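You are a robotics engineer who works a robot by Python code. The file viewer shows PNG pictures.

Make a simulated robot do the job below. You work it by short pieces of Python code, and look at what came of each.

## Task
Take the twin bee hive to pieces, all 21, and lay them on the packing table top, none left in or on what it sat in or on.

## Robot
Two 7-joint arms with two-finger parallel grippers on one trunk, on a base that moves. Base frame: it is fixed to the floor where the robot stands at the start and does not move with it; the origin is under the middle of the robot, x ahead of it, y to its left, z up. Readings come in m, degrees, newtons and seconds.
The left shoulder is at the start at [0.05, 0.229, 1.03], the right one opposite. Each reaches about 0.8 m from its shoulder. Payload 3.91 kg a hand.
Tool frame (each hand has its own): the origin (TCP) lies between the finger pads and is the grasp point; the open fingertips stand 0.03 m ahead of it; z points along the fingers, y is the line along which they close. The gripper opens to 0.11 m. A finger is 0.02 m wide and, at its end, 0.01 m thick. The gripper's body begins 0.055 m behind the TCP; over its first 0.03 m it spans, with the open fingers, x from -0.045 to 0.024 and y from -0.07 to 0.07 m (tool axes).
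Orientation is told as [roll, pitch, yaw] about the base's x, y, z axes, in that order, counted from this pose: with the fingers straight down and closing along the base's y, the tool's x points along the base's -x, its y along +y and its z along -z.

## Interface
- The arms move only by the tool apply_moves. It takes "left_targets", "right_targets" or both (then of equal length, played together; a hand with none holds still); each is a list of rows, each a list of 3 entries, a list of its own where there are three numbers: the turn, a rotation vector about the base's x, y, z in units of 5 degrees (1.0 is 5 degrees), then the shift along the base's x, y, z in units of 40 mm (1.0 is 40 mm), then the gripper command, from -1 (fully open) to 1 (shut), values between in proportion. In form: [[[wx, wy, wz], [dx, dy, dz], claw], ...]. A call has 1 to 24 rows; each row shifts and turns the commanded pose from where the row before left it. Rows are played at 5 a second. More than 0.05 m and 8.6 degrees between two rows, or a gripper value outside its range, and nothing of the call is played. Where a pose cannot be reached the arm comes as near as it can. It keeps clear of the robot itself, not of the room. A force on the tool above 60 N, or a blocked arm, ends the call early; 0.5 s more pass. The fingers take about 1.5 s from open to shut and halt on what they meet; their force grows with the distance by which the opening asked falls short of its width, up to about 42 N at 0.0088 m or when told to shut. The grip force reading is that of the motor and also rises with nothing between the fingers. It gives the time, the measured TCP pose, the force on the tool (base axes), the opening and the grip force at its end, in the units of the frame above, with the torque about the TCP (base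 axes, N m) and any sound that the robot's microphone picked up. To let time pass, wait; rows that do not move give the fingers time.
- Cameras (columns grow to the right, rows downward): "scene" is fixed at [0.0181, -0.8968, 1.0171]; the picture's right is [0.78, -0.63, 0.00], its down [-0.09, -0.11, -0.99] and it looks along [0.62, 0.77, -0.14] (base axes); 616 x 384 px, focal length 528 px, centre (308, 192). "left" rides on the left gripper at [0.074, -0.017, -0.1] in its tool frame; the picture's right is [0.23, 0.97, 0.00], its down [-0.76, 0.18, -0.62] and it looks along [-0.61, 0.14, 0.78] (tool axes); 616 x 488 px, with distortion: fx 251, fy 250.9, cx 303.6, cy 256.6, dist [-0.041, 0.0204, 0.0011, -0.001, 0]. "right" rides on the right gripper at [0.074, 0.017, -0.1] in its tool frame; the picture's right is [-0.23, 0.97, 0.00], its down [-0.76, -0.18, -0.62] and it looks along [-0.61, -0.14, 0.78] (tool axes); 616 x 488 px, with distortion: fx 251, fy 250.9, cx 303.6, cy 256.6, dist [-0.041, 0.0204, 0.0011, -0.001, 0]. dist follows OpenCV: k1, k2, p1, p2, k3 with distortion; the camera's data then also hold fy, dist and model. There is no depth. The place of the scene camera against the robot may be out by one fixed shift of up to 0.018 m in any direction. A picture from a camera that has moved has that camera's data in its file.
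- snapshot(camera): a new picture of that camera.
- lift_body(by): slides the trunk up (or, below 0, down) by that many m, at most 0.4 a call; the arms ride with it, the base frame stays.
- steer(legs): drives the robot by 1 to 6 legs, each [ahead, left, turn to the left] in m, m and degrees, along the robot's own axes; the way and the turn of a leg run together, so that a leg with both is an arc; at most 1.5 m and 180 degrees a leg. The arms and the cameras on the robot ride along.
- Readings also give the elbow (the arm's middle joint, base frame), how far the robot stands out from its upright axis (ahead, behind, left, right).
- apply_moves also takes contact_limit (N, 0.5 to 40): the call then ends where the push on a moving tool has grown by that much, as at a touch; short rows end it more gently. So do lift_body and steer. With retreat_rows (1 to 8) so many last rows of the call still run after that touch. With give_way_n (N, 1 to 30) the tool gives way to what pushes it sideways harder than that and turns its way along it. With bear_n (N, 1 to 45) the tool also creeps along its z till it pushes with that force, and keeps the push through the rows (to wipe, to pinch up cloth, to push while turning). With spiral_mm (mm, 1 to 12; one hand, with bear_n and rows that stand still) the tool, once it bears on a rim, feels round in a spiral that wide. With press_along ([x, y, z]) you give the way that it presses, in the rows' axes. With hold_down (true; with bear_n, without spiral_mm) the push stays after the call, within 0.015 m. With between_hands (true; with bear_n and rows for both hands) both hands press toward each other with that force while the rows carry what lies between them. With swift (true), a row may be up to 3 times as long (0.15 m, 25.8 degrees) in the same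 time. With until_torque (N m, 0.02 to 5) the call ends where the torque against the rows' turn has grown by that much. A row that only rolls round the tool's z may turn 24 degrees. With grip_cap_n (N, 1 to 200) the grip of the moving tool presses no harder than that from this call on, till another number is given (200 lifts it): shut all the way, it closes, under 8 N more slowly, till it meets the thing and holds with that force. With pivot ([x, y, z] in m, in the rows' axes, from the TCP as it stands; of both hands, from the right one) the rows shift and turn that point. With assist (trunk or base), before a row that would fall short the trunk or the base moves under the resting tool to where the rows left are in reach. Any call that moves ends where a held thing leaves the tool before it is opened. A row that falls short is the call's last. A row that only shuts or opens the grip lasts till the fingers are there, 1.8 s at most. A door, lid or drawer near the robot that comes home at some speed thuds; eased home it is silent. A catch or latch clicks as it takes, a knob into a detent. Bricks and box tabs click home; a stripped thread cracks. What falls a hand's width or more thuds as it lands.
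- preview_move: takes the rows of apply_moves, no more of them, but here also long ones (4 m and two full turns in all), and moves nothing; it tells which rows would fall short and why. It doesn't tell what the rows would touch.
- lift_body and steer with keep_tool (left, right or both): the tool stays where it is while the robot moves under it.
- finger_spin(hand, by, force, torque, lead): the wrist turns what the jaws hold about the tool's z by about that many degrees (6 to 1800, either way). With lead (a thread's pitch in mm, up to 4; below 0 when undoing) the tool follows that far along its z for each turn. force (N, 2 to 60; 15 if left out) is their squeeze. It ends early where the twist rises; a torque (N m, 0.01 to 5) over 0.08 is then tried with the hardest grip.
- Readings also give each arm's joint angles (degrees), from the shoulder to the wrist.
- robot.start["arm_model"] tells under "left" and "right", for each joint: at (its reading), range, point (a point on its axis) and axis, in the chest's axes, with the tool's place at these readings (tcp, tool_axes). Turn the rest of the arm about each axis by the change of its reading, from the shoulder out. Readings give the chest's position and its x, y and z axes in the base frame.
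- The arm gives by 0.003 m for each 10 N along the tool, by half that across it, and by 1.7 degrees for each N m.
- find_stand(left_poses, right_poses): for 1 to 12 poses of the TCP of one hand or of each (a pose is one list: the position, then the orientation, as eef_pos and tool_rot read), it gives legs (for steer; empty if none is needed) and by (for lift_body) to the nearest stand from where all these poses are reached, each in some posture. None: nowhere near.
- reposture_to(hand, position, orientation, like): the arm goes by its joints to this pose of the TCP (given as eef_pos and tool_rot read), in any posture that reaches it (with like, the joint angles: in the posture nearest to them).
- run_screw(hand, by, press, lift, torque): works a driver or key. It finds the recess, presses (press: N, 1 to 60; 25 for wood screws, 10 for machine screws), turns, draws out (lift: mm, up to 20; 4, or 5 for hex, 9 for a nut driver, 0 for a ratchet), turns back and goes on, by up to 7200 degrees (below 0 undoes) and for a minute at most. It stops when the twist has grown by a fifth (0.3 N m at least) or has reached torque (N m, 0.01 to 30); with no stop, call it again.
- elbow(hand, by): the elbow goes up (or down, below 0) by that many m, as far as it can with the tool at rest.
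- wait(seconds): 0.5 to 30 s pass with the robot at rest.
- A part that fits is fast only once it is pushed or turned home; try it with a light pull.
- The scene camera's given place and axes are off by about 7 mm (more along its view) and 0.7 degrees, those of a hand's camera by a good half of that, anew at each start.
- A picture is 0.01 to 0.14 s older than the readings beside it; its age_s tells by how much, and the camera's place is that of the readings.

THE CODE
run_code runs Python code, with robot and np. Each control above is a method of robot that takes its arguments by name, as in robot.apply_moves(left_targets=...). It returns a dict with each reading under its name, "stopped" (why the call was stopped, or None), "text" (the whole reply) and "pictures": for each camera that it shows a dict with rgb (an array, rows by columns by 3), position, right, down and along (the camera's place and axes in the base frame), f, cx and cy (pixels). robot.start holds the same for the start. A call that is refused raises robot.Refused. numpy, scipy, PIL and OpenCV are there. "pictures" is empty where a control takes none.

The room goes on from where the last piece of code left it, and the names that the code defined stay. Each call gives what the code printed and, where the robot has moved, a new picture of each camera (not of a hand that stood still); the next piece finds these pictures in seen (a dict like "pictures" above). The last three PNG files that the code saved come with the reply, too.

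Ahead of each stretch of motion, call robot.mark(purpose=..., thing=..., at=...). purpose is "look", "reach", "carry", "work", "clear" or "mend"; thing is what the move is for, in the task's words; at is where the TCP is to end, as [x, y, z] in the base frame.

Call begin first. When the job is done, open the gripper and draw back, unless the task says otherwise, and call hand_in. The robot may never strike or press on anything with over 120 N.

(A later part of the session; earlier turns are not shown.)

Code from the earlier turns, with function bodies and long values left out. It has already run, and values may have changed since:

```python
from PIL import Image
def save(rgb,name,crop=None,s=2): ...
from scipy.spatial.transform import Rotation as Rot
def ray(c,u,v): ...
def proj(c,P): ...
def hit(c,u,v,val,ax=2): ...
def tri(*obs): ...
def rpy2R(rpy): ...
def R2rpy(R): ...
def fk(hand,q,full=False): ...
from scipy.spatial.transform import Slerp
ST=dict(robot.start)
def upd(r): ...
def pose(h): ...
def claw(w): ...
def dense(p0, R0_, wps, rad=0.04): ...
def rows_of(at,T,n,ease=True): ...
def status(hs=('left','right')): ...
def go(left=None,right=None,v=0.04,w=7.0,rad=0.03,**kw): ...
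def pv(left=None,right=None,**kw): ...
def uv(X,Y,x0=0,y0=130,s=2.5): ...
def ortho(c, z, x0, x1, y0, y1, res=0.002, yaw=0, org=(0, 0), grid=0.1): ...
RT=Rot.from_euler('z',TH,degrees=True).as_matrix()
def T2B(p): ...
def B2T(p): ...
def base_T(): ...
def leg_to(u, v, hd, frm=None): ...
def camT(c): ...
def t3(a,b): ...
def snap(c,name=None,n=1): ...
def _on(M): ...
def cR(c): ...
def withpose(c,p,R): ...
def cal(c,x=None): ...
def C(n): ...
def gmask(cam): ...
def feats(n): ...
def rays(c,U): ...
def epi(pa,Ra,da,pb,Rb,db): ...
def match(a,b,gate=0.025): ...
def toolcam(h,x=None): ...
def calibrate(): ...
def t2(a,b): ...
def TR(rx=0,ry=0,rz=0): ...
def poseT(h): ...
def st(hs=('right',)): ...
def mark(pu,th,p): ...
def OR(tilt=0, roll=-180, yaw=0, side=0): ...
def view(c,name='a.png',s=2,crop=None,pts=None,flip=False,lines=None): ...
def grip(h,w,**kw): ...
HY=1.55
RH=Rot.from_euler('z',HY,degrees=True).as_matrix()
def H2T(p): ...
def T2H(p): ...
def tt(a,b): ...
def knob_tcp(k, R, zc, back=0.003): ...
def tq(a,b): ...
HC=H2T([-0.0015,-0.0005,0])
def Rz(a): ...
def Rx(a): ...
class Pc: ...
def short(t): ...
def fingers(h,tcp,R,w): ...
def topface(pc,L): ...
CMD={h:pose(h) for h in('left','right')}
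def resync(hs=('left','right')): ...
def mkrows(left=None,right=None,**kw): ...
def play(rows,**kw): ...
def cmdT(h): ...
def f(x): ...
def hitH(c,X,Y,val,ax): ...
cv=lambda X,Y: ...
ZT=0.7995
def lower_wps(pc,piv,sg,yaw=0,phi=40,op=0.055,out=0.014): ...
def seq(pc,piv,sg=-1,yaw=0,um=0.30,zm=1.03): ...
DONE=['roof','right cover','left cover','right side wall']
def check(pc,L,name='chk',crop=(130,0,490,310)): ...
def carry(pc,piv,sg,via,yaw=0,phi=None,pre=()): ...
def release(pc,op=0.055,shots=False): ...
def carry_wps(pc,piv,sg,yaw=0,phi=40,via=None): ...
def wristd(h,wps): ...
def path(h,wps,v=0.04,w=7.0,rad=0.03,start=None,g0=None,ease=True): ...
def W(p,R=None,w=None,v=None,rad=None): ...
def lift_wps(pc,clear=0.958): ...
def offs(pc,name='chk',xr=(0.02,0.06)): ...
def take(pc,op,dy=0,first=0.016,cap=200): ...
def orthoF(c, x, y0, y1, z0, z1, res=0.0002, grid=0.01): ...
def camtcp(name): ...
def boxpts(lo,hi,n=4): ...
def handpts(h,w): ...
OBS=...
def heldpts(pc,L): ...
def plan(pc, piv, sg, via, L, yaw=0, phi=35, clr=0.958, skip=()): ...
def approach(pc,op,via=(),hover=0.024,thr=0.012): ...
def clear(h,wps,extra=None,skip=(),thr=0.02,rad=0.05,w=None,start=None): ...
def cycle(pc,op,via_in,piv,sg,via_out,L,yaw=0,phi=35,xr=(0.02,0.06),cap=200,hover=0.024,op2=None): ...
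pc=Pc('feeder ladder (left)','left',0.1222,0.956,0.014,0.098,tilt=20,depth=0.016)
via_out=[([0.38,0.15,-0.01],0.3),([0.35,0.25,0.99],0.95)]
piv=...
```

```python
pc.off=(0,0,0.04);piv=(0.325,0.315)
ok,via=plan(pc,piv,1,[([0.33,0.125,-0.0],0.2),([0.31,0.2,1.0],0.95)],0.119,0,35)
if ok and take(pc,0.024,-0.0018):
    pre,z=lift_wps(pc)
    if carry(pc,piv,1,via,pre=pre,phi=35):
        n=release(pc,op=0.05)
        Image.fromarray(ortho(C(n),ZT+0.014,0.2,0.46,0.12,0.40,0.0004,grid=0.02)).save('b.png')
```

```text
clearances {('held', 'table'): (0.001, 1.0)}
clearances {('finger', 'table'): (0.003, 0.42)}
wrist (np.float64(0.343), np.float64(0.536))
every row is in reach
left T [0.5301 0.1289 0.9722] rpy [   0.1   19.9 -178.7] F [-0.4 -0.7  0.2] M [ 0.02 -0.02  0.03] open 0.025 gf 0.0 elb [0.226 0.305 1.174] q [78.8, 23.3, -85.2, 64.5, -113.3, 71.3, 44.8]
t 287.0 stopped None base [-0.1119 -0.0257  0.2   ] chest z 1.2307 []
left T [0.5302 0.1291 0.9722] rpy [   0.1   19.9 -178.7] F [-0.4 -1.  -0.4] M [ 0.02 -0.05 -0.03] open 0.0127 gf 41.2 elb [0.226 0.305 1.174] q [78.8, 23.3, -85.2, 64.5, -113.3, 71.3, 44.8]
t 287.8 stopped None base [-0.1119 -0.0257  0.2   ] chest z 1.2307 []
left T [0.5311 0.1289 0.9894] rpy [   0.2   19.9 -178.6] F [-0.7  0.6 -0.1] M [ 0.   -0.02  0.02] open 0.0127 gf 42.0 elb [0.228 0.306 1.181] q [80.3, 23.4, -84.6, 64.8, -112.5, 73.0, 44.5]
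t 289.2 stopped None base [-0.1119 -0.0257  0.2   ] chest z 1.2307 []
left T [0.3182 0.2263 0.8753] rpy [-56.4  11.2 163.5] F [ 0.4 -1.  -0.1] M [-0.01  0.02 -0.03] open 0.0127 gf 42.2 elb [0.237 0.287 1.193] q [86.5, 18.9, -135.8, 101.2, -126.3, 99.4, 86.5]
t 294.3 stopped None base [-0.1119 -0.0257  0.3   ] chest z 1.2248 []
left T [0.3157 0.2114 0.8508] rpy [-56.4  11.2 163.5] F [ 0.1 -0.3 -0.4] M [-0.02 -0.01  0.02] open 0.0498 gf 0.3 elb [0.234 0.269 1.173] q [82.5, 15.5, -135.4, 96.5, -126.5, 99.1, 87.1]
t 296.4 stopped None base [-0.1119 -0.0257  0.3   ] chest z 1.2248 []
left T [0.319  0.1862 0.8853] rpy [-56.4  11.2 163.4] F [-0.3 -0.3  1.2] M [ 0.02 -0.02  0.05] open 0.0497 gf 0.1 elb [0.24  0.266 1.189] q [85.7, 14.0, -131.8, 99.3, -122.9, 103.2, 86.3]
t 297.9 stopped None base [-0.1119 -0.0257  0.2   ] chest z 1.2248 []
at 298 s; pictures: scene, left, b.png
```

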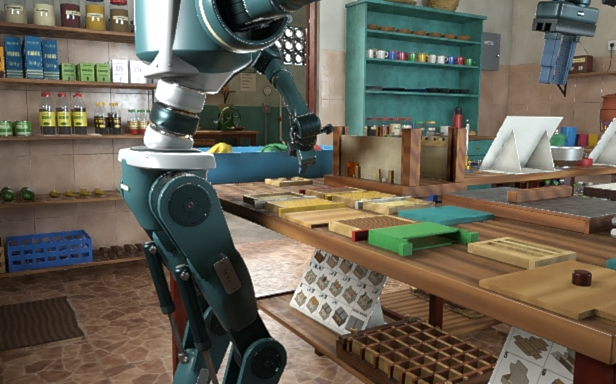

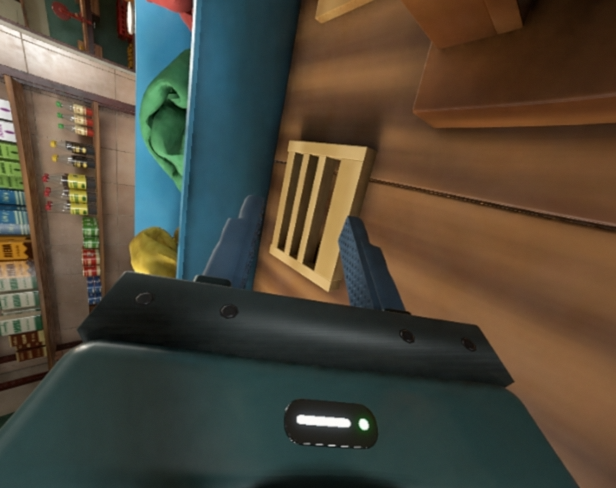

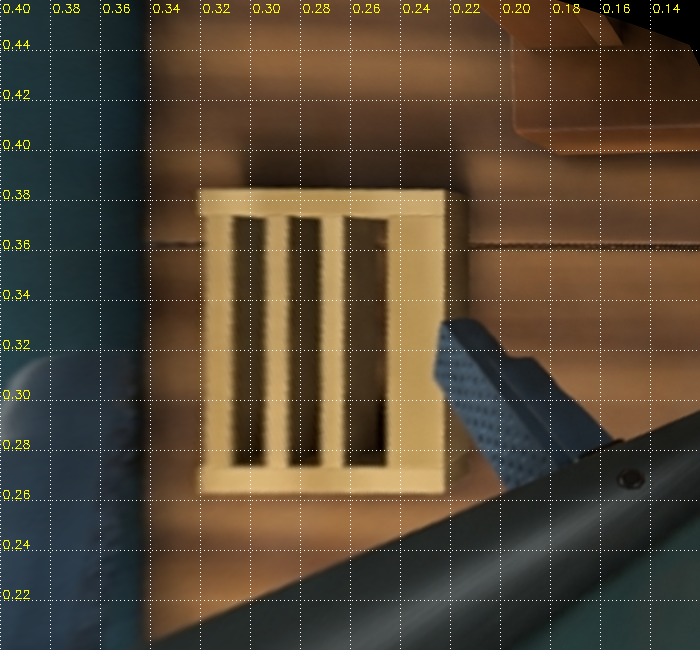

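```python
OBS['ladderL']=('T',(0.263,0.222,0.8),(0.384,0.32,0.814))
pc=Pc('green feeder (left)','left',0.1215,0.933,0.023,0.079,depth=0.016,tilt=10);pc.off=(0,0,0.04);piv=(0.298,0.046)
if approach(pc,0.04,[([0.32,0.16,0.99],0.45),([0.41,0.13,1.07],0.95)],hover=0.04):
    check(pc,0.135);dy=offs(pc,xr=(0.015,0.045))
    ok,via=plan(pc,piv,-1,[([0.32,0.125,-0.01],0.25),([0.295,0.125,0.99],0.95)],0.167,0,37)
    p=snap('left','tmp',6)['rgb'].astype(float)/255
    save((np.clip(p**0.4*1.15,0,1)*255).astype(np.uint8),'c.png',(240,60,390,310),4)
```

```text
clearances {}
left T [0.5344 0.1298 0.99  ] rpy [   0.    10.1 -178.5] F [-0.5  0.  -0.6] M [-0.01 -0.03  0.  ] open 0.0406 gf 0.0 elb [0.243 0.272 1.215] q [88.1, 16.6, -98.4, 49.7, -91.4, 73.7, 35.3]
t 301.2 stopped None base [-0.1119 -0.0257  0.3   ] chest z 1.229 []
tcp in piece frame [-0.0036  0.0017  0.057 ] cam-based [-0.0026  0.0011  0.0567] want [-0.0038  0.      0.0153]
bar at 0.0017 score 167.2 -> dy 0.0006
clearances {('held', 'table'): (0.001, 1.0), ('held', 'far row'): (0.011, 1.0)}
clearances {('finger', 'table'): (0.003, 0.57)}
wrist (np.float64(0.338), np.float64(0.571))
every row is in reach
at 301 s; pictures: scene, left, b.png, a.png, c.png
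```

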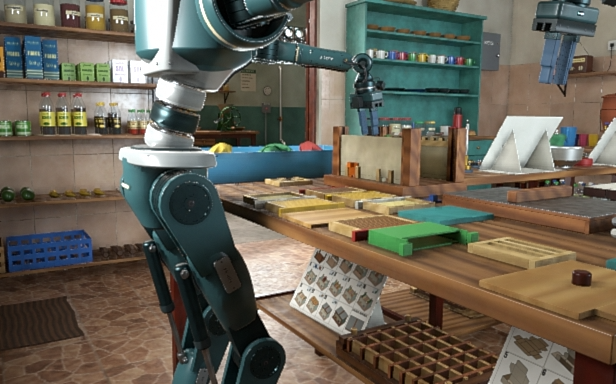

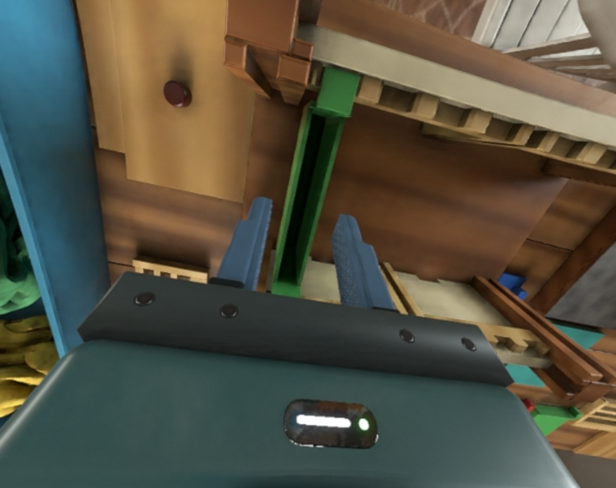

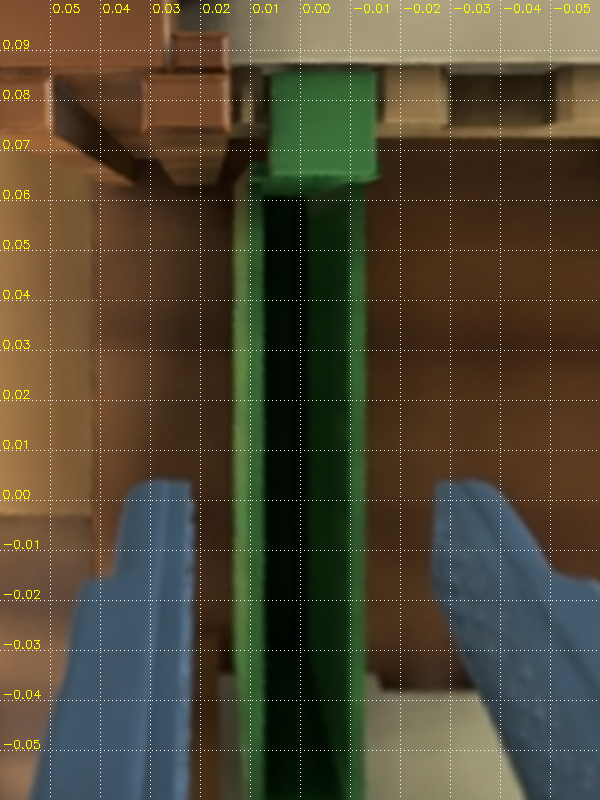

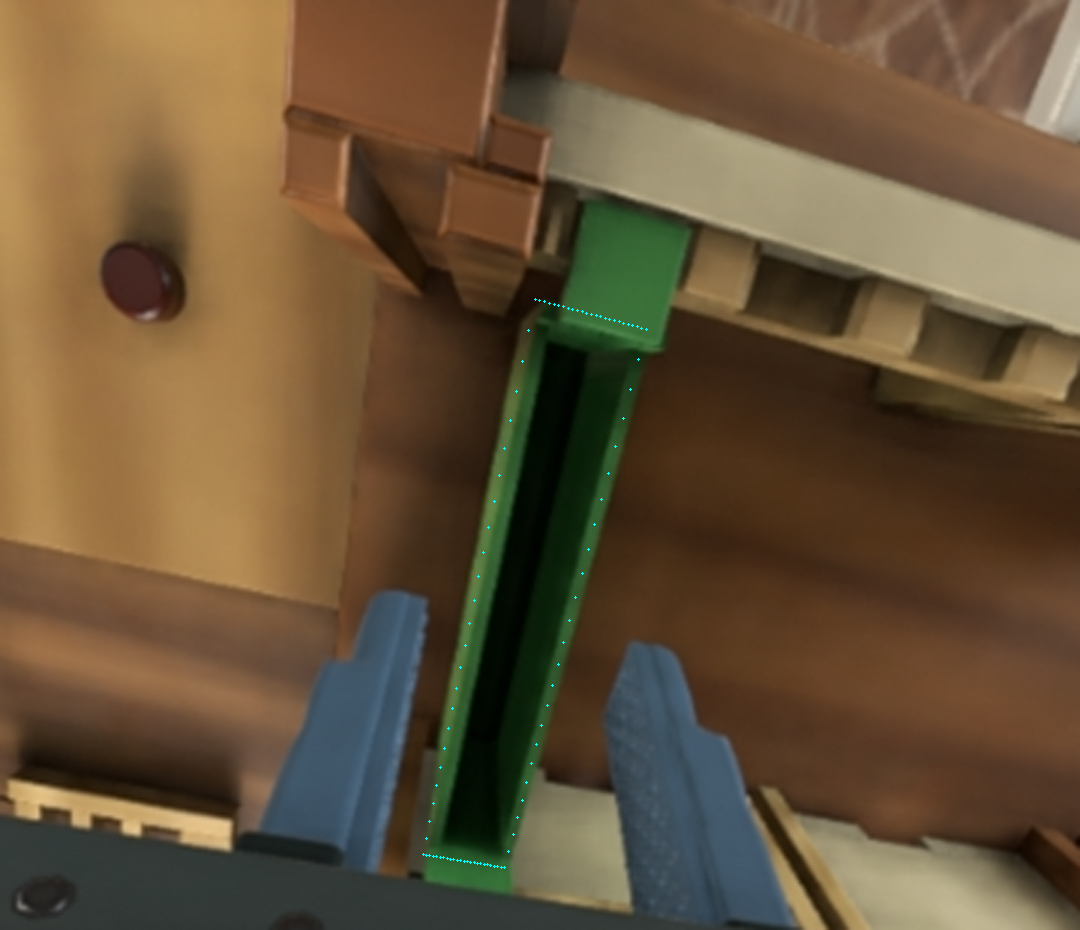

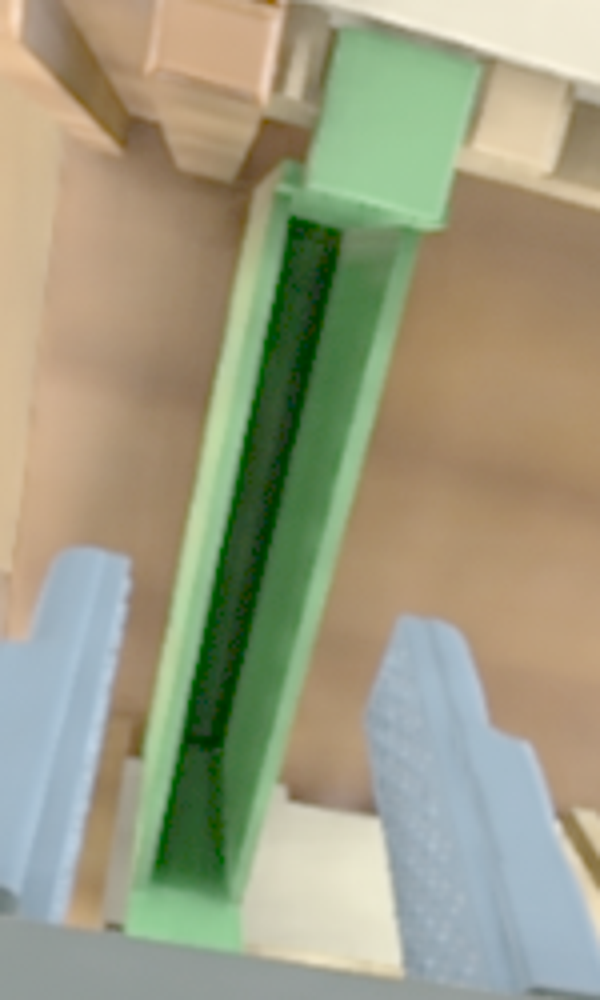

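```python
if ok and take(pc,0.034,-0.0024,cap=25):
    pre,z=lift_wps(pc)
    if carry(pc,piv,-1,via,pre=pre,phi=37):
        n=release(pc,op=0.055)
        Image.fromarray(ortho(C(n),ZT+0.023,0.18,0.44,-0.08,0.25,0.0004,grid=0.02)).save('b.png')
```

```text
left T [0.5336 0.1254 0.9494] rpy [   0.1   10.  -178.5] F [ 0.5 -0.9  0.4] M [ 0.03 -0.01  0.01] open 0.0346 gf 0.0 elb [0.242 0.265 1.194] q [84.3, 15.2, -99.3, 47.6, -92.6, 70.0, 35.2]
t 303.7 stopped None base [-0.1119 -0.0257  0.2   ] chest z 1.229 []
left T [0.533  0.1265 0.95  ] rpy [   0.    10.1 -178.5] F [0.4 2.1 1. ] M [0.01 0.02 0.  ] open 0.0233 gf 22.3 elb [0.237 0.265 1.195] q [84.3, 15.2, -99.3, 47.6, -92.7, 70.0, 35.3]
t 304.4 stopped None base [-0.1119 -0.0257  0.3   ] chest z 1.229 []
left T [0.5335 0.1281 0.9657] rpy [   0.1   10.1 -178.5] F [-0.2 -0.  -0.7] M [ 0.02 -0.01  0.02] open 0.0232 gf 22.4 elb [0.241 0.269 1.208] q [85.8, 16.0, -98.9, 48.9, -92.3, 71.5, 35.5]
t 305.7 stopped None base [-0.1119 -0.0257  0.2   ] chest z 1.229 []
left T [0.2939 0.1161 0.8681] rpy [  53.4    6.  -172.1] F [-0.6  0.6 -0.6] M [ 0.05 -0.    0.01] open 0.0232 gf 21.9 elb [0.078 0.459 1.123] q [52.5, 59.3, -89.9, 103.0, -58.6, 25.8, 8.6]
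t 310.8 stopped None base [-0.1119 -0.0257  0.3   ] chest z 1.2281 []
left T [0.2923 0.1298 0.854 ] rpy [  53.4    6.  -172.1] F [ 0.1 -0.3  0. ] M [-0.03  0.02  0.01] open 0.0555 gf 0.3 elb [0.072 0.454 1.114] q [48.8, 59.3, -87.4, 100.0, -55.3, 27.3, 2.7]
t 312.7 stopped None base [-0.1119 -0.0257  0.2   ] chest z 1.2281 []
left T [0.2933 0.155  0.8888] rpy [  53.4    6.  -172.1] F [0.1 0.2 0.8] M [-0.02  0.01 -0.01] open 0.0553 gf 0.1 elb [0.053 0.477 1.14 ] q [51.2, 65.2, -85.2, 103.9, -54.0, 31.5, 3.9]
t 314.0 stopped None base [-0.1119 -0.0257  0.2   ] chest z 1.2281 []
at 314 s; pictures: scene, left, b.png
```

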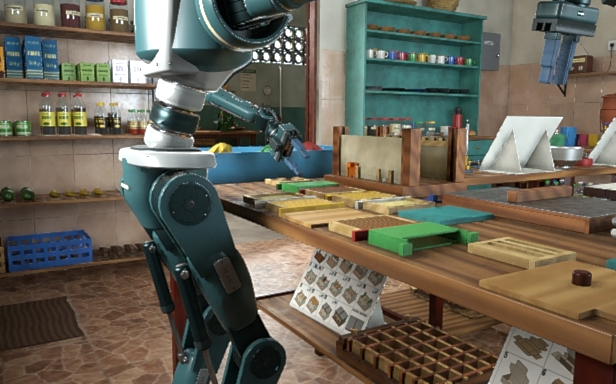

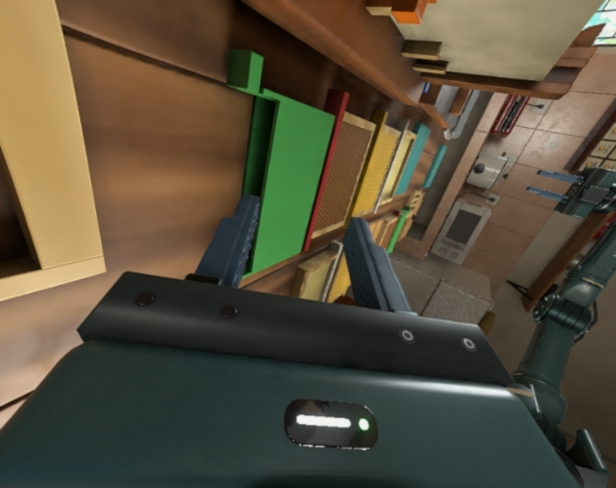

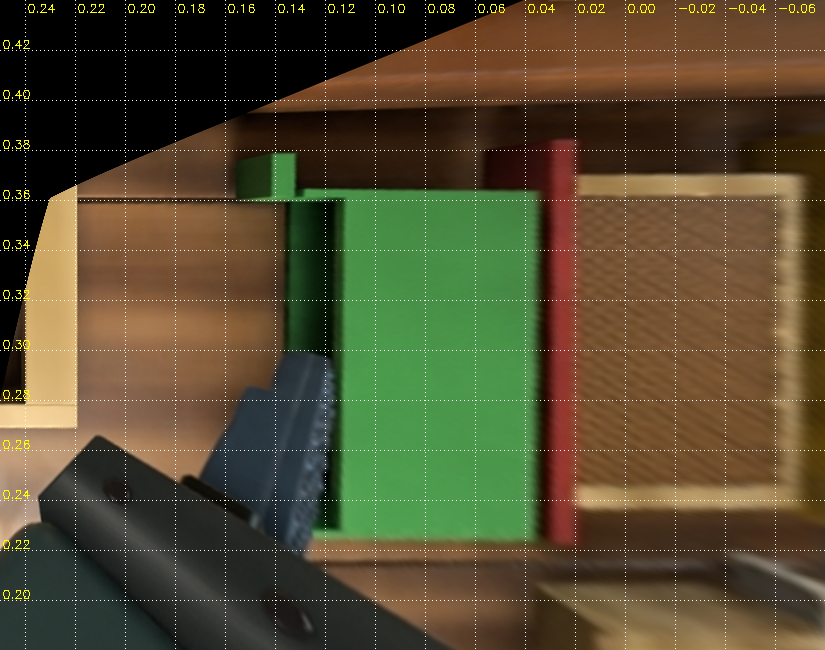

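```python
OBS['feederL']=('T',(0.21,0.035,0.8),(0.379,0.142,0.823))
tab=H2T([-0.113,0.0735,0.873]);Rq=OR(60,180,HY);zq=(RT.T@Rq)[:,2]
hov=tab-zq*0.065
wp=[W([0.305,0.13,0.935],None,0.04),W(hov+[-0.03,0.005,0.025],Rq,0.025),W(hov,Rq,None,0.02)]
wp[0]=W([0.305,0.135,0.935],Slerp([0,1],Rot.from_matrix([CMD['left'][1],Rq]))(0.35).as_matrix(),0.04)
Rd=OR(-30,180,0);dq=np.array([0.25,0.196,0.839])
rest=[W(tab-zq*0.02),W(tab-zq*0.02+[0,0,0.05]),W([0.35,0.10,0.955],OR(45,180,0)),W(dq+[0.01,-0.005,0.08],Rd),W(dq)]
clear('left',wp+rest);t=pv(left=wp+rest);print(t)
if t.startswith('every'):
    mark('reach','orange entrance gate',tab-zq*0.02)
    go(left=wp,v=0.04,rad=0.04);st(('left',))
    snap('left','L31',4);view('L31',s=5,crop=(190,60,430,280))
    Image.fromarray(ortho(C('L31'),0.88,-0.15,-0.07,0.025,0.115,0.00015,HY,HC,grid=0.01)).save('b.png')
    print(cmdT('left')-camtcp('L31'))
```

```text
clearances {('finger', 'table'): (0.009, 1.0), ('finger', 'front'): (0.002, 0.47), ('finger', 'ladderL'): (0.016, 1.0), ('finger', 'feederL'): (0.017, 0.0), ('cam', 'post-1+1'): (0.016, 0.92)}
left hand would fall short: row 4, 5, 6, 7, 8, 9 (row 4: joint 5 at its end (1 is at the shoulder); short by 0.008 m and 6.0 degrees; another posture of the arm reaches the last pose; with assist the robot looks for a place from which the rows are in reach)
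at 314 s; pictures: scene
```

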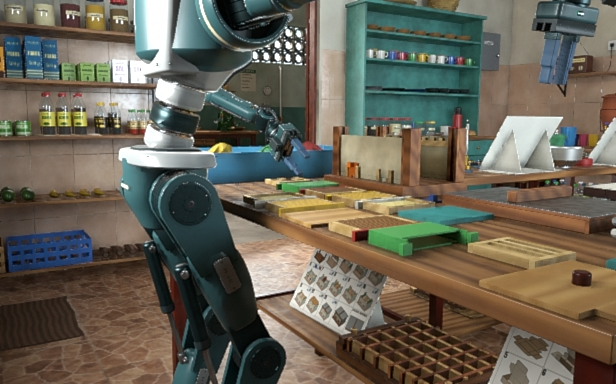

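```python
for tl in(60,55,50,45):
  for mode in(0,1):
    Rq=OR(tl,180,HY);zq=(RT.T@Rq)[:,2];hov=tab-zq*0.065
    if mode==0: wp=[W([0.305,0.135,0.935],Slerp([0,1],Rot.from_matrix([CMD['left'][1],Rq]))(0.35).as_matrix(),0.04),W(hov+[-0.03,0.005,0.025],Rq,0.025),W(hov,Rq,None,0.02)]
    else: wp=[W([0.32,0.12,0.95],OR(20,180,0,-10),0.04),W(hov+[-0.02,0.005,0.02],Rq,0.025),W(hov,Rq,None,0.02)]
    rest=[W(tab-zq*0.02),W(tab-zq*0.02+[0,0,0.05]),W([0.35,0.10,0.955],OR(40,180,0)),W(dq+[0.01,-0.005,0.08],Rd),W(dq)]
    print(tl,mode,short(pv(left=wp+rest)))
```

```text
60 0 left hand would fall short: row 4, 5, 6, 7, 8, 9 (row 4: joint 5 at its end (1 is at the shoulder); short by 0.008 m and 6.0 degrees; another posture of the arm reaches the last pose; with assist the robot looks for a place from w
60 1 left hand would fall short: row 7 (row 7: joint 3, 5 at its end (1 is at the shoulder); short by 0.01 m and 2.0 degrees; another posture of the arm reaches the last pose; with assist the robot looks for a place from which the rows
55 0 left hand would fall short: row 5 (row 5: joint 5 at its end (1 is at the shoulder); short by 0.019 m and 14.0 degrees; another posture of the arm reaches the last pose; with assist the robot looks for a place from which the rows 
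55 1 every row is in reach
50 0 every row is in reach
50 1 every row is in reach
45 0 every row is in reach
45 1 every row is in reach
at 314 s; pictures: scene
```

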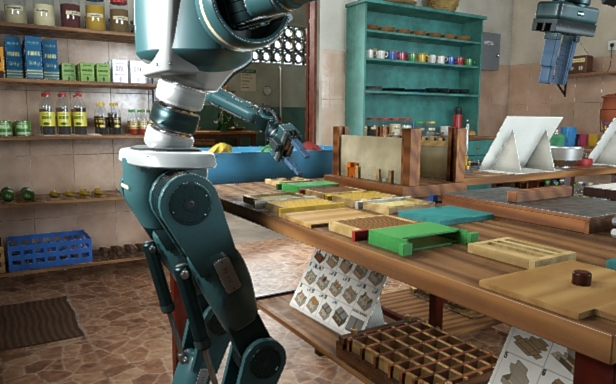

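```python
Rq=OR(50,180,HY);zq=(RT.T@Rq)[:,2];hov=tab-zq*0.065
wp=[W([0.32,0.12,0.95],OR(20,180,0,-10),0.04),W(hov+[-0.02,0.005,0.02],Rq,0.025),W(hov,Rq,None,0.02)]
clear('left',wp)
mark('reach','orange entrance gate',tab-zq*0.02)
go(left=wp,v=0.04,rad=0.04);st(('left',))
snap('left','L31',4);view('L31',s=5,crop=(190,60,430,280))
Image.fromarray(ortho(C('L31'),0.88,-0.15,-0.07,0.025,0.115,0.00015,HY,HC,grid=0.01)).save('b.png')
print(cmdT('left')-camtcp('L31'))
```

```text
clearances {('finger', 'feederL'): (0.017, 0.0)}
left T [0.3778 0.0755 0.9179] rpy [  -0.1   49.9 -178.4] F [-0.   0.1 -0.2] M [0.02 0.02 0.  ] open 0.0253 gf 0.1 elb [0.211 0.339 1.169] q [80.0, 29.8, -116.3, 112.5, -164.1, 74.9, 109.7]
t 317.3 stopped None base [-0.1119 -0.0257  0.2   ] chest z 1.2286 []
[-0.0019  0.0008 -0.0025]
at 317 s; pictures: scene, left, a.png, b.png
```

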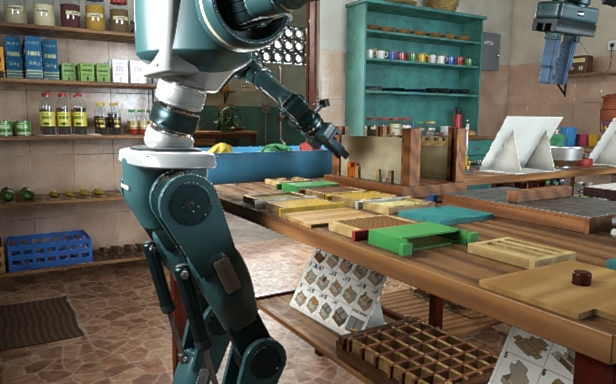

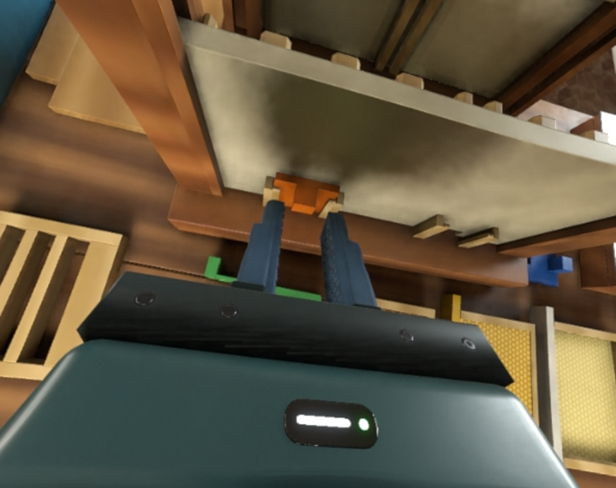

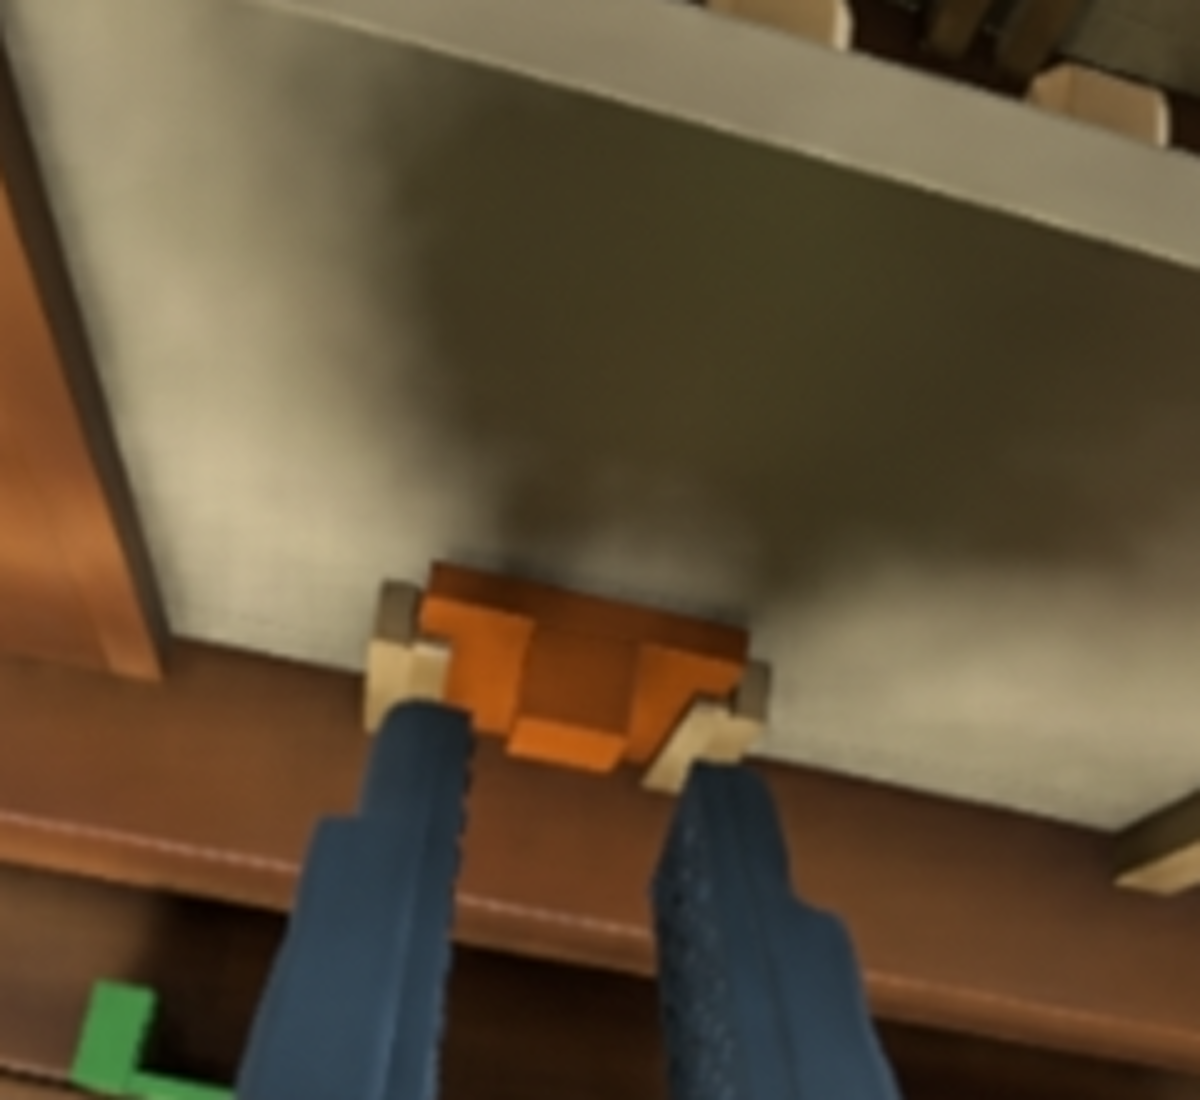

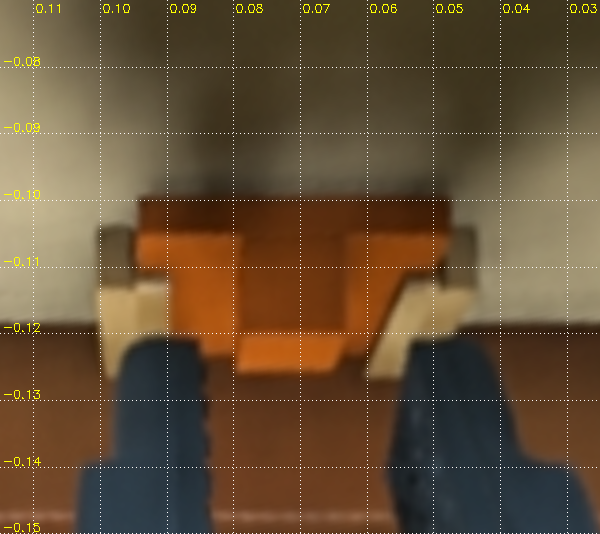

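```python
err=(cmdT('left')-camtcp('L31'))*[1,1,0.7]
gq=H2T([-0.137,0.071,0.8876])+err
print(pv(left=[W(gq-zq*0.02,Rq,0.025),W(gq,Rq,0.024),W(gq+[0,0,0.046])],v=0.01,rad=0))
go(left=[W(gq-zq*0.02,Rq,0.025),W(gq,Rq,0.024)],v=0.005,contact_limit=4,rad=0);st(('left',));print(gq)
snap('left','L32',2);view('L32',s=5,crop=(190,100,430,300))
if not ST['stopped']:
    grip('left',0,grip_cap_n=30);st(('left',))
    if abs(ST['left_opening']-0.0155)<0.003:
        mark('carry','orange entrance gate',gq+[0,0,0.045])
        go(left=[W(gq+[0,0,0.046])],v=0.005,contact_limit=8);st(('left',))
        snap('left','L33',2);view('L33','b.png',s=5,crop=(190,100,430,300));view(snap('scene'),'c.png',12,(315,125,405,195))
```

```text
every row is in reach
left T [0.4011 0.0757 0.8886] rpy [  -0.1   49.9 -178.4] F [ 0.1 -0.7  0.2] M [-0.01 -0.    0.  ] open 0.0241 gf 0.0 elb [0.221 0.319 1.177] q [82.2, 25.2, -123.1, 104.6, -163.8, 68.4, 115.1]
t 319.7 stopped None base [-0.1119 -0.0257  0.3   ] chest z 1.2283 []
[0.4006 0.0748 0.8858]
left T [0.401  0.0755 0.8887] rpy [   0.    49.8 -178.7] F [-0.3 -1.7  0.8] M [-0.04  0.05 -0.03] open 0.0149 gf 25.1 elb [0.223 0.325 1.177] q [82.2, 25.3, -123.1, 104.7, -163.8, 68.2, 115.0]
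t 320.9 stopped None base [-0.112  -0.0258  0.2   ] chest z 1.2283 []
left T [0.4017 0.0755 0.9322] rpy [  -0.1   49.8 -178.6] F [-0.2  0.1  0.8] M [-0.    0.03  0.01] open 0.0149 gf 24.7 elb [0.22  0.328 1.205] q [87.4, 27.3, -121.0, 109.8, -158.7, 70.3, 112.0]
t 323.5 stopped None base [-0.1119 -0.0257  0.3   ] chest z 1.2287 []
at 324 s; pictures: scene, left, a.png, b.png, c.png
```

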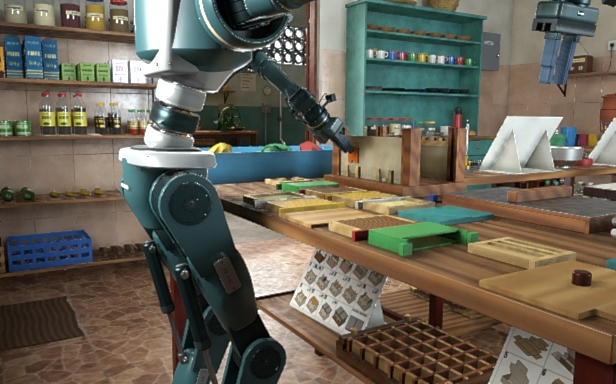

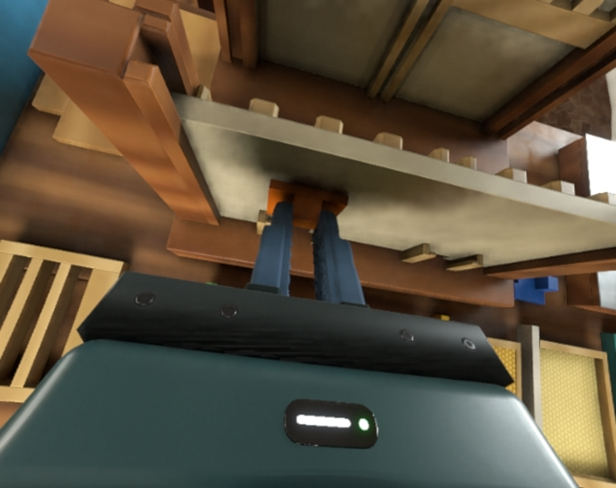

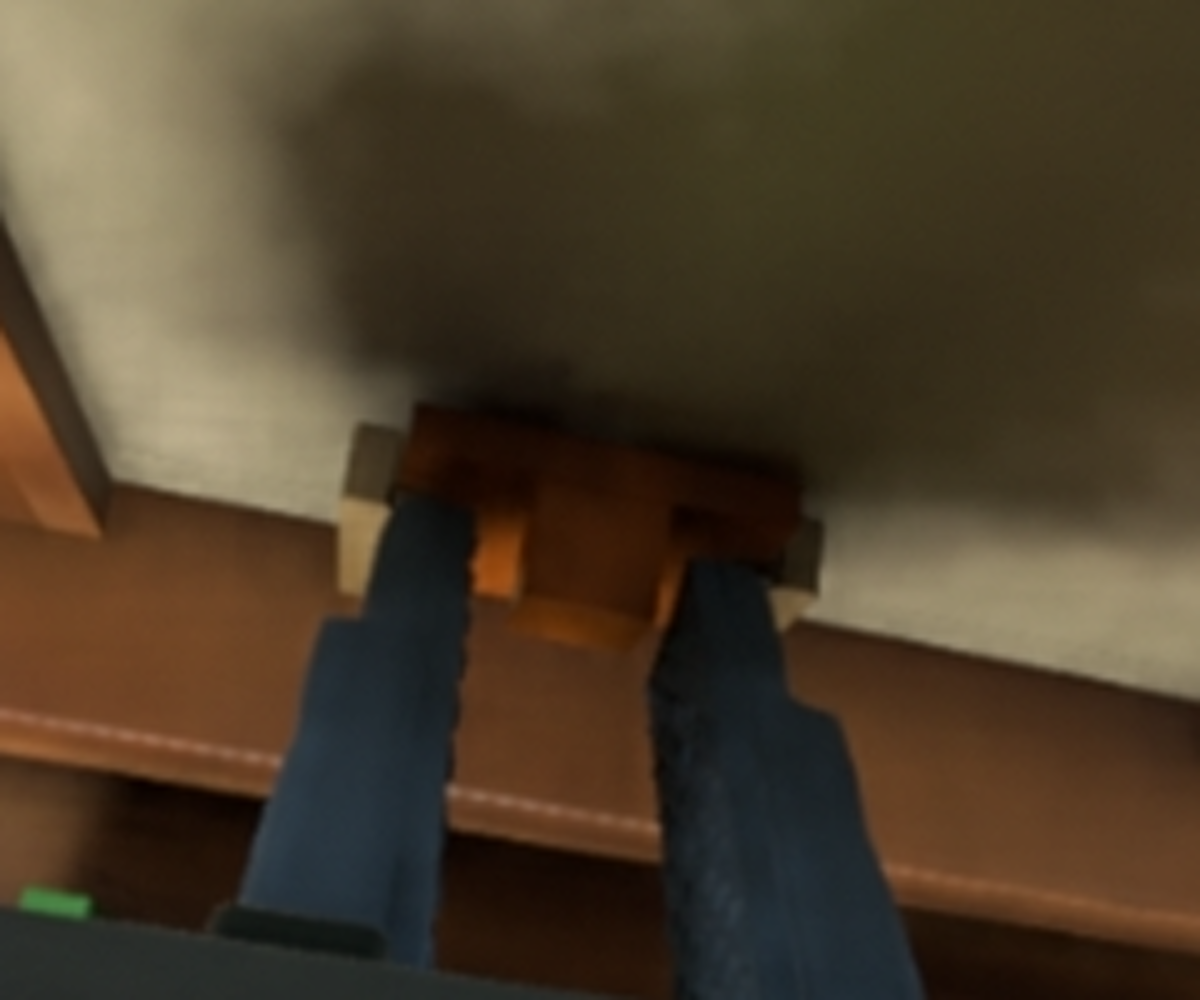

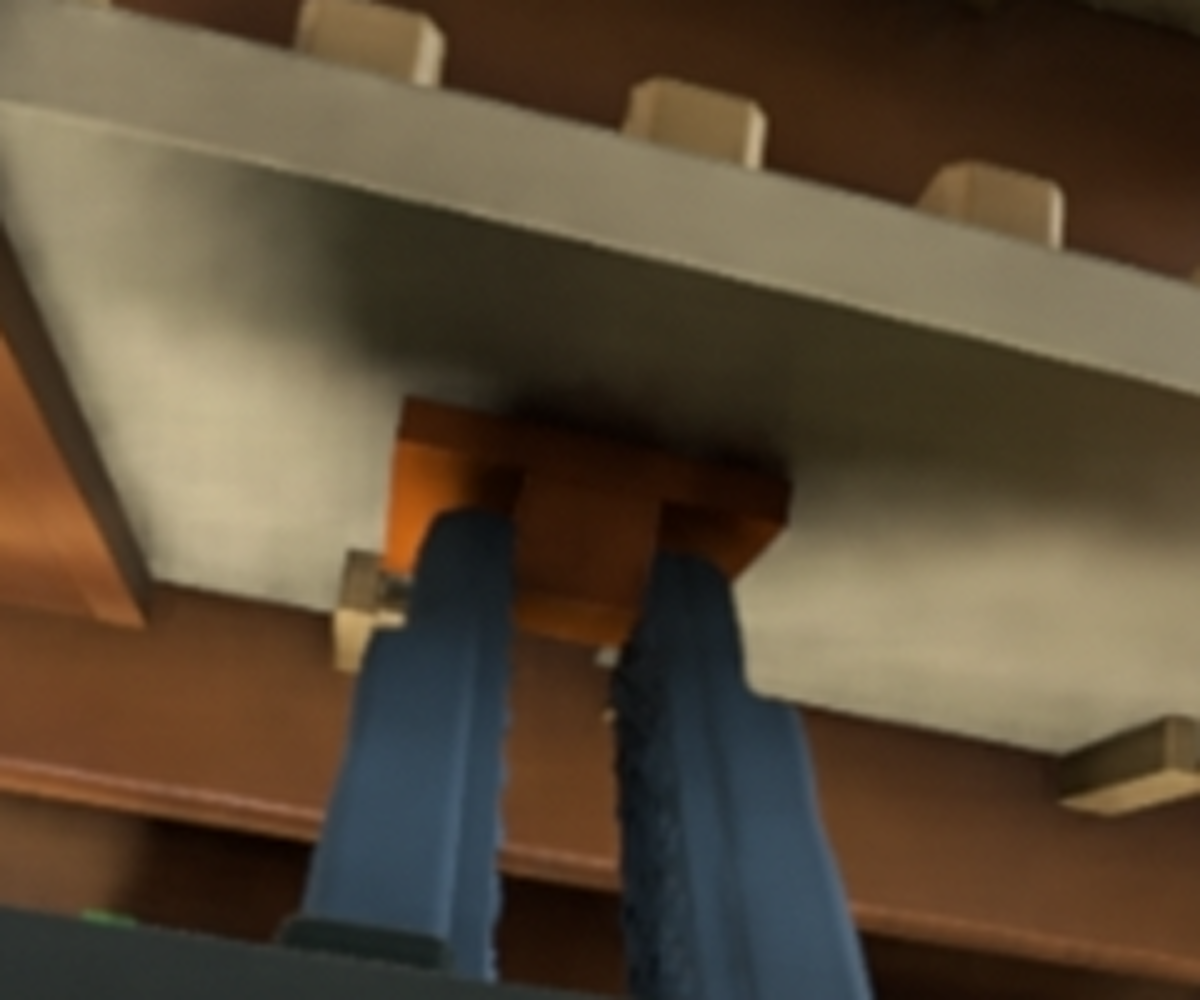

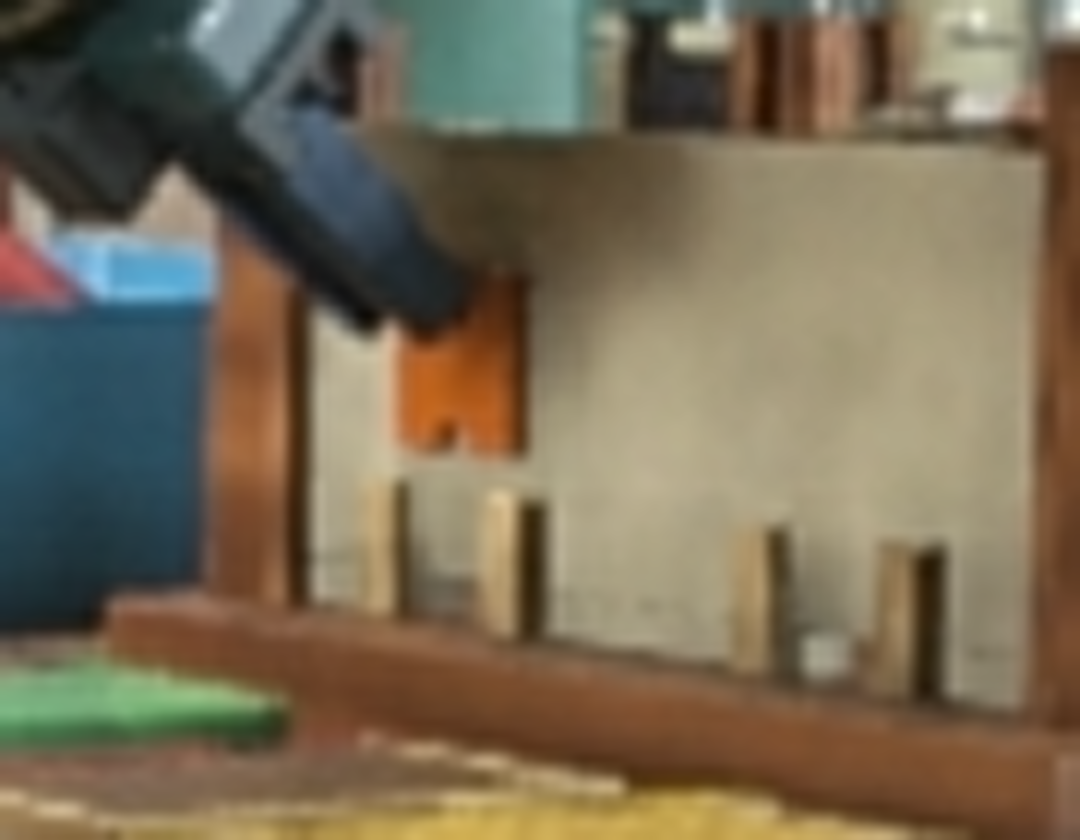

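```python
Rd=OR(-37,180,0);dq=np.array([0.243,0.198,0.840])
gatepts=(boxpts((-.12,.047,.835),(-.099,.095,.88),3)@RH.T+HC-H2T([-0.137,0.071,0.8886]))@(RT.T@Rq)
wp=[W([0.355,0.09,0.945],OR(40,180,0)),W([0.27,0.17,0.945],OR(-10,180,0)),W(dq+[0,0,0.06],Rd),W(dq+[0,0,0.009],Rd,None,0.02)]
b=clear('left',wp+[W(dq)],gatepts,w=0.015,thr=0.025);t=pv(left=wp+[W(dq-[0,0,0.005])]);print(t)
if t.startswith('every') and min(v[0] for k,v in b.items() if k[0] in('cam','body','wrist'))>0.012:
    mark('carry','orange entrance gate',dq)
    go(left=wp,v=0.035,rad=0.04);st(('left',))
    go(left=[W(dq-[0,0,0.005])],v=0.003,contact_limit=2.5);st(('left',))
```

```text
clearances {('finger', 'table'): (0.011, 1.0), ('finger', 'front'): (0.012, 0.0), ('finger', 'ladderL'): (0.022, 1.0), ('wrist', 'post-1+1'): (0.024, 1.0), ('held', 'table'): (-0.0, 1.0), ('held', 'front'): (0.004, 0.0)}
every row is in reach
left T [0.242  0.2008 0.8514] rpy [  -0.2  -37.1 -179.9] F [ 0.1 -0.6 -0.4] M [-0.02 -0.01 -0.01] open 0.0149 gf 24.9 elb [0.193 0.377 1.182] q [82.0, 37.0, -121.4, 85.4, -66.0, 80.2, 39.7]
t 327.1 stopped None base [-0.1119 -0.0257  0.3   ] chest z 1.2284 []
STOPPED: stopped in row 5 (left hand): the force on the tool changed by as much as was asked; the commanded pose now lies on the row's line, as far along as the tool got
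left T [0.2429 0.199  0.8432] rpy [  -0.2  -37.1 -179.9] F [-0.7  0.1  1.2] M [-0.02  0.06  0.02] open 0.0149 gf 24.5 elb [0.192 0.371 1.175] q [81.0, 36.3, -121.4, 84.2, -66.2, 79.7, 39.4]
t 328.6 stopped stopped in row 5 (left hand): the force on the tool changed by as much as was asked; the commanded pose now lies on the row's line, as far along as the tool got base [-0.1119 -0.0257  0.2   ] chest z 1.2284 []
at 329 s; pictures: scene, left
```

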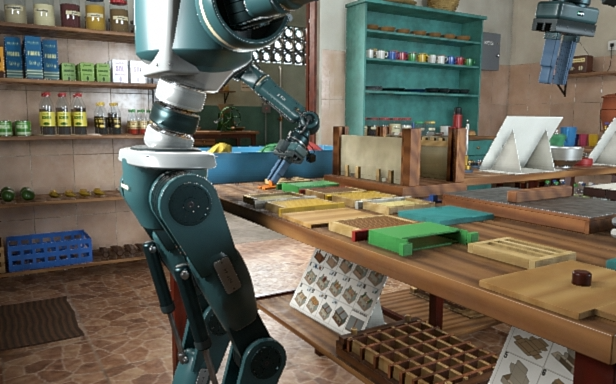

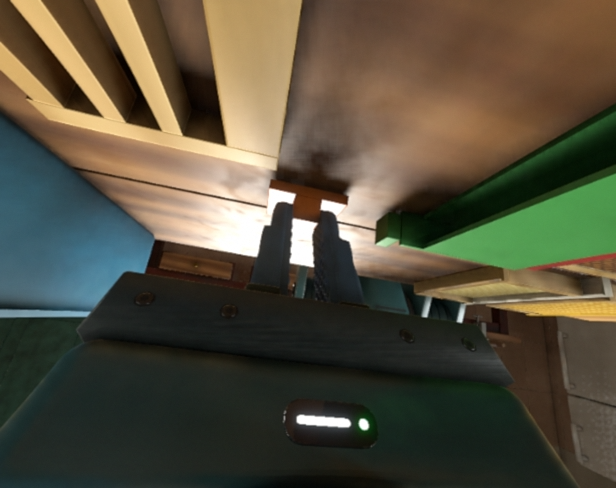

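```python
print('hip disc',tri((C('S20'),189,205),(C('R24'),1447/2.5,602/2.5)),base_T())
mark('clear','orange entrance gate',[0.26,0.2,0.92])
grip('left',0.034);DONE.append('orange gate')
OBS['gateL']=('T',(0.188,0.174,0.8),(0.237,0.223,0.821));OBS['gateR']=('T',(0.427,-0.257,0.8),(0.477,-0.208,0.821))
pc=Pc('front wall','right',0.0,0.958,0.0235,0.122,x=-0.0845,tilt=-10,depth=0.019,taub=0.0455,yaw=-90);pc.off=(-0.005,0,0.04)
g,Rg_=pc.tool();p=cmdT('left');print(g)
wl=[W(p+[0.012,0,0.05],None,None,0.025),W([0.25,0.26,1.0],OR(-15,180,-15)),W([0.26,0.41,1.10],OR(0,180,-45),0.04)]
wr=[W([0.42,-0.2,1.10],Rg_,0.042),W(g+[0,0,0.07],Rg_),W(g+[0,0,0.03],Rg_,None,0.018)]
clear('left',wl);clear('right',wr);t=pv(left=wl,right=wr);print(t)
if t.startswith('every'):
    mark('reach',pc.name,g);go(left=wl,right=wr,v=0.045,rad=0.05);st(('left','right'))
    snap('right','R34',4);snap('left','L34',2)
    Image.fromarray(ortho(C('R34'),0.957,-0.14,-0.03,-0.17,0.09,0.0002,HY,HC,grid=0.01)).save('b.png');view('R34',s=2.5)
    print('cam tcp',T2H(camtcp('R34')),'cmd',T2H(cmdT('right')))
```

```text
hip disc (array([-0.1606, -0.2059,  0.836 ]), [0.0013, 0.0013]) [-0.1119 -0.0257  0.2   ]
[0.4569 0.0007 0.9703]
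clearances {('finger', 'table'): (0.014, 0.0), ('finger', 'gateL'): (-0.004, 0.0)}
clearances {('finger', 'front'): (0.014, 1.0)}
every row is in reach
  tracking error right [0.0009 0.0049 0.001 ]
left T [0.2586 0.4094 1.0992] rpy [  0.3   0.2 134.8] F [ 0.2  0.1 -0.2] M [ 0.01 -0.01  0.03] open 0.0399 gf 0.2 elb [-0.023  0.506  1.241] q [118.2, 85.5, -108.3, 108.8, -84.4, 98.5, -22.2]
right T [0.4578 0.0055 1.0013] rpy [ 0.1 -9.7 91.2] F [-0.4  0.1  0. ] M [-0.01  0.01  0.  ] open 0.0418 gf 0.0 elb [ 0.251 -0.24   1.232] q [92.2, 0.8, -104.1, 51.2, -72.5, 73.5, 136.7]
t 333.4 stopped None base [-0.1119 -0.0257  0.3   ] chest z 1.2266 []
cam tcp [-0.0838  0.0013  1.0014] cmd [-0.0845 -0.0038  1.0003]
at 333 s; pictures: scene, right, left, b.png, a.png
```

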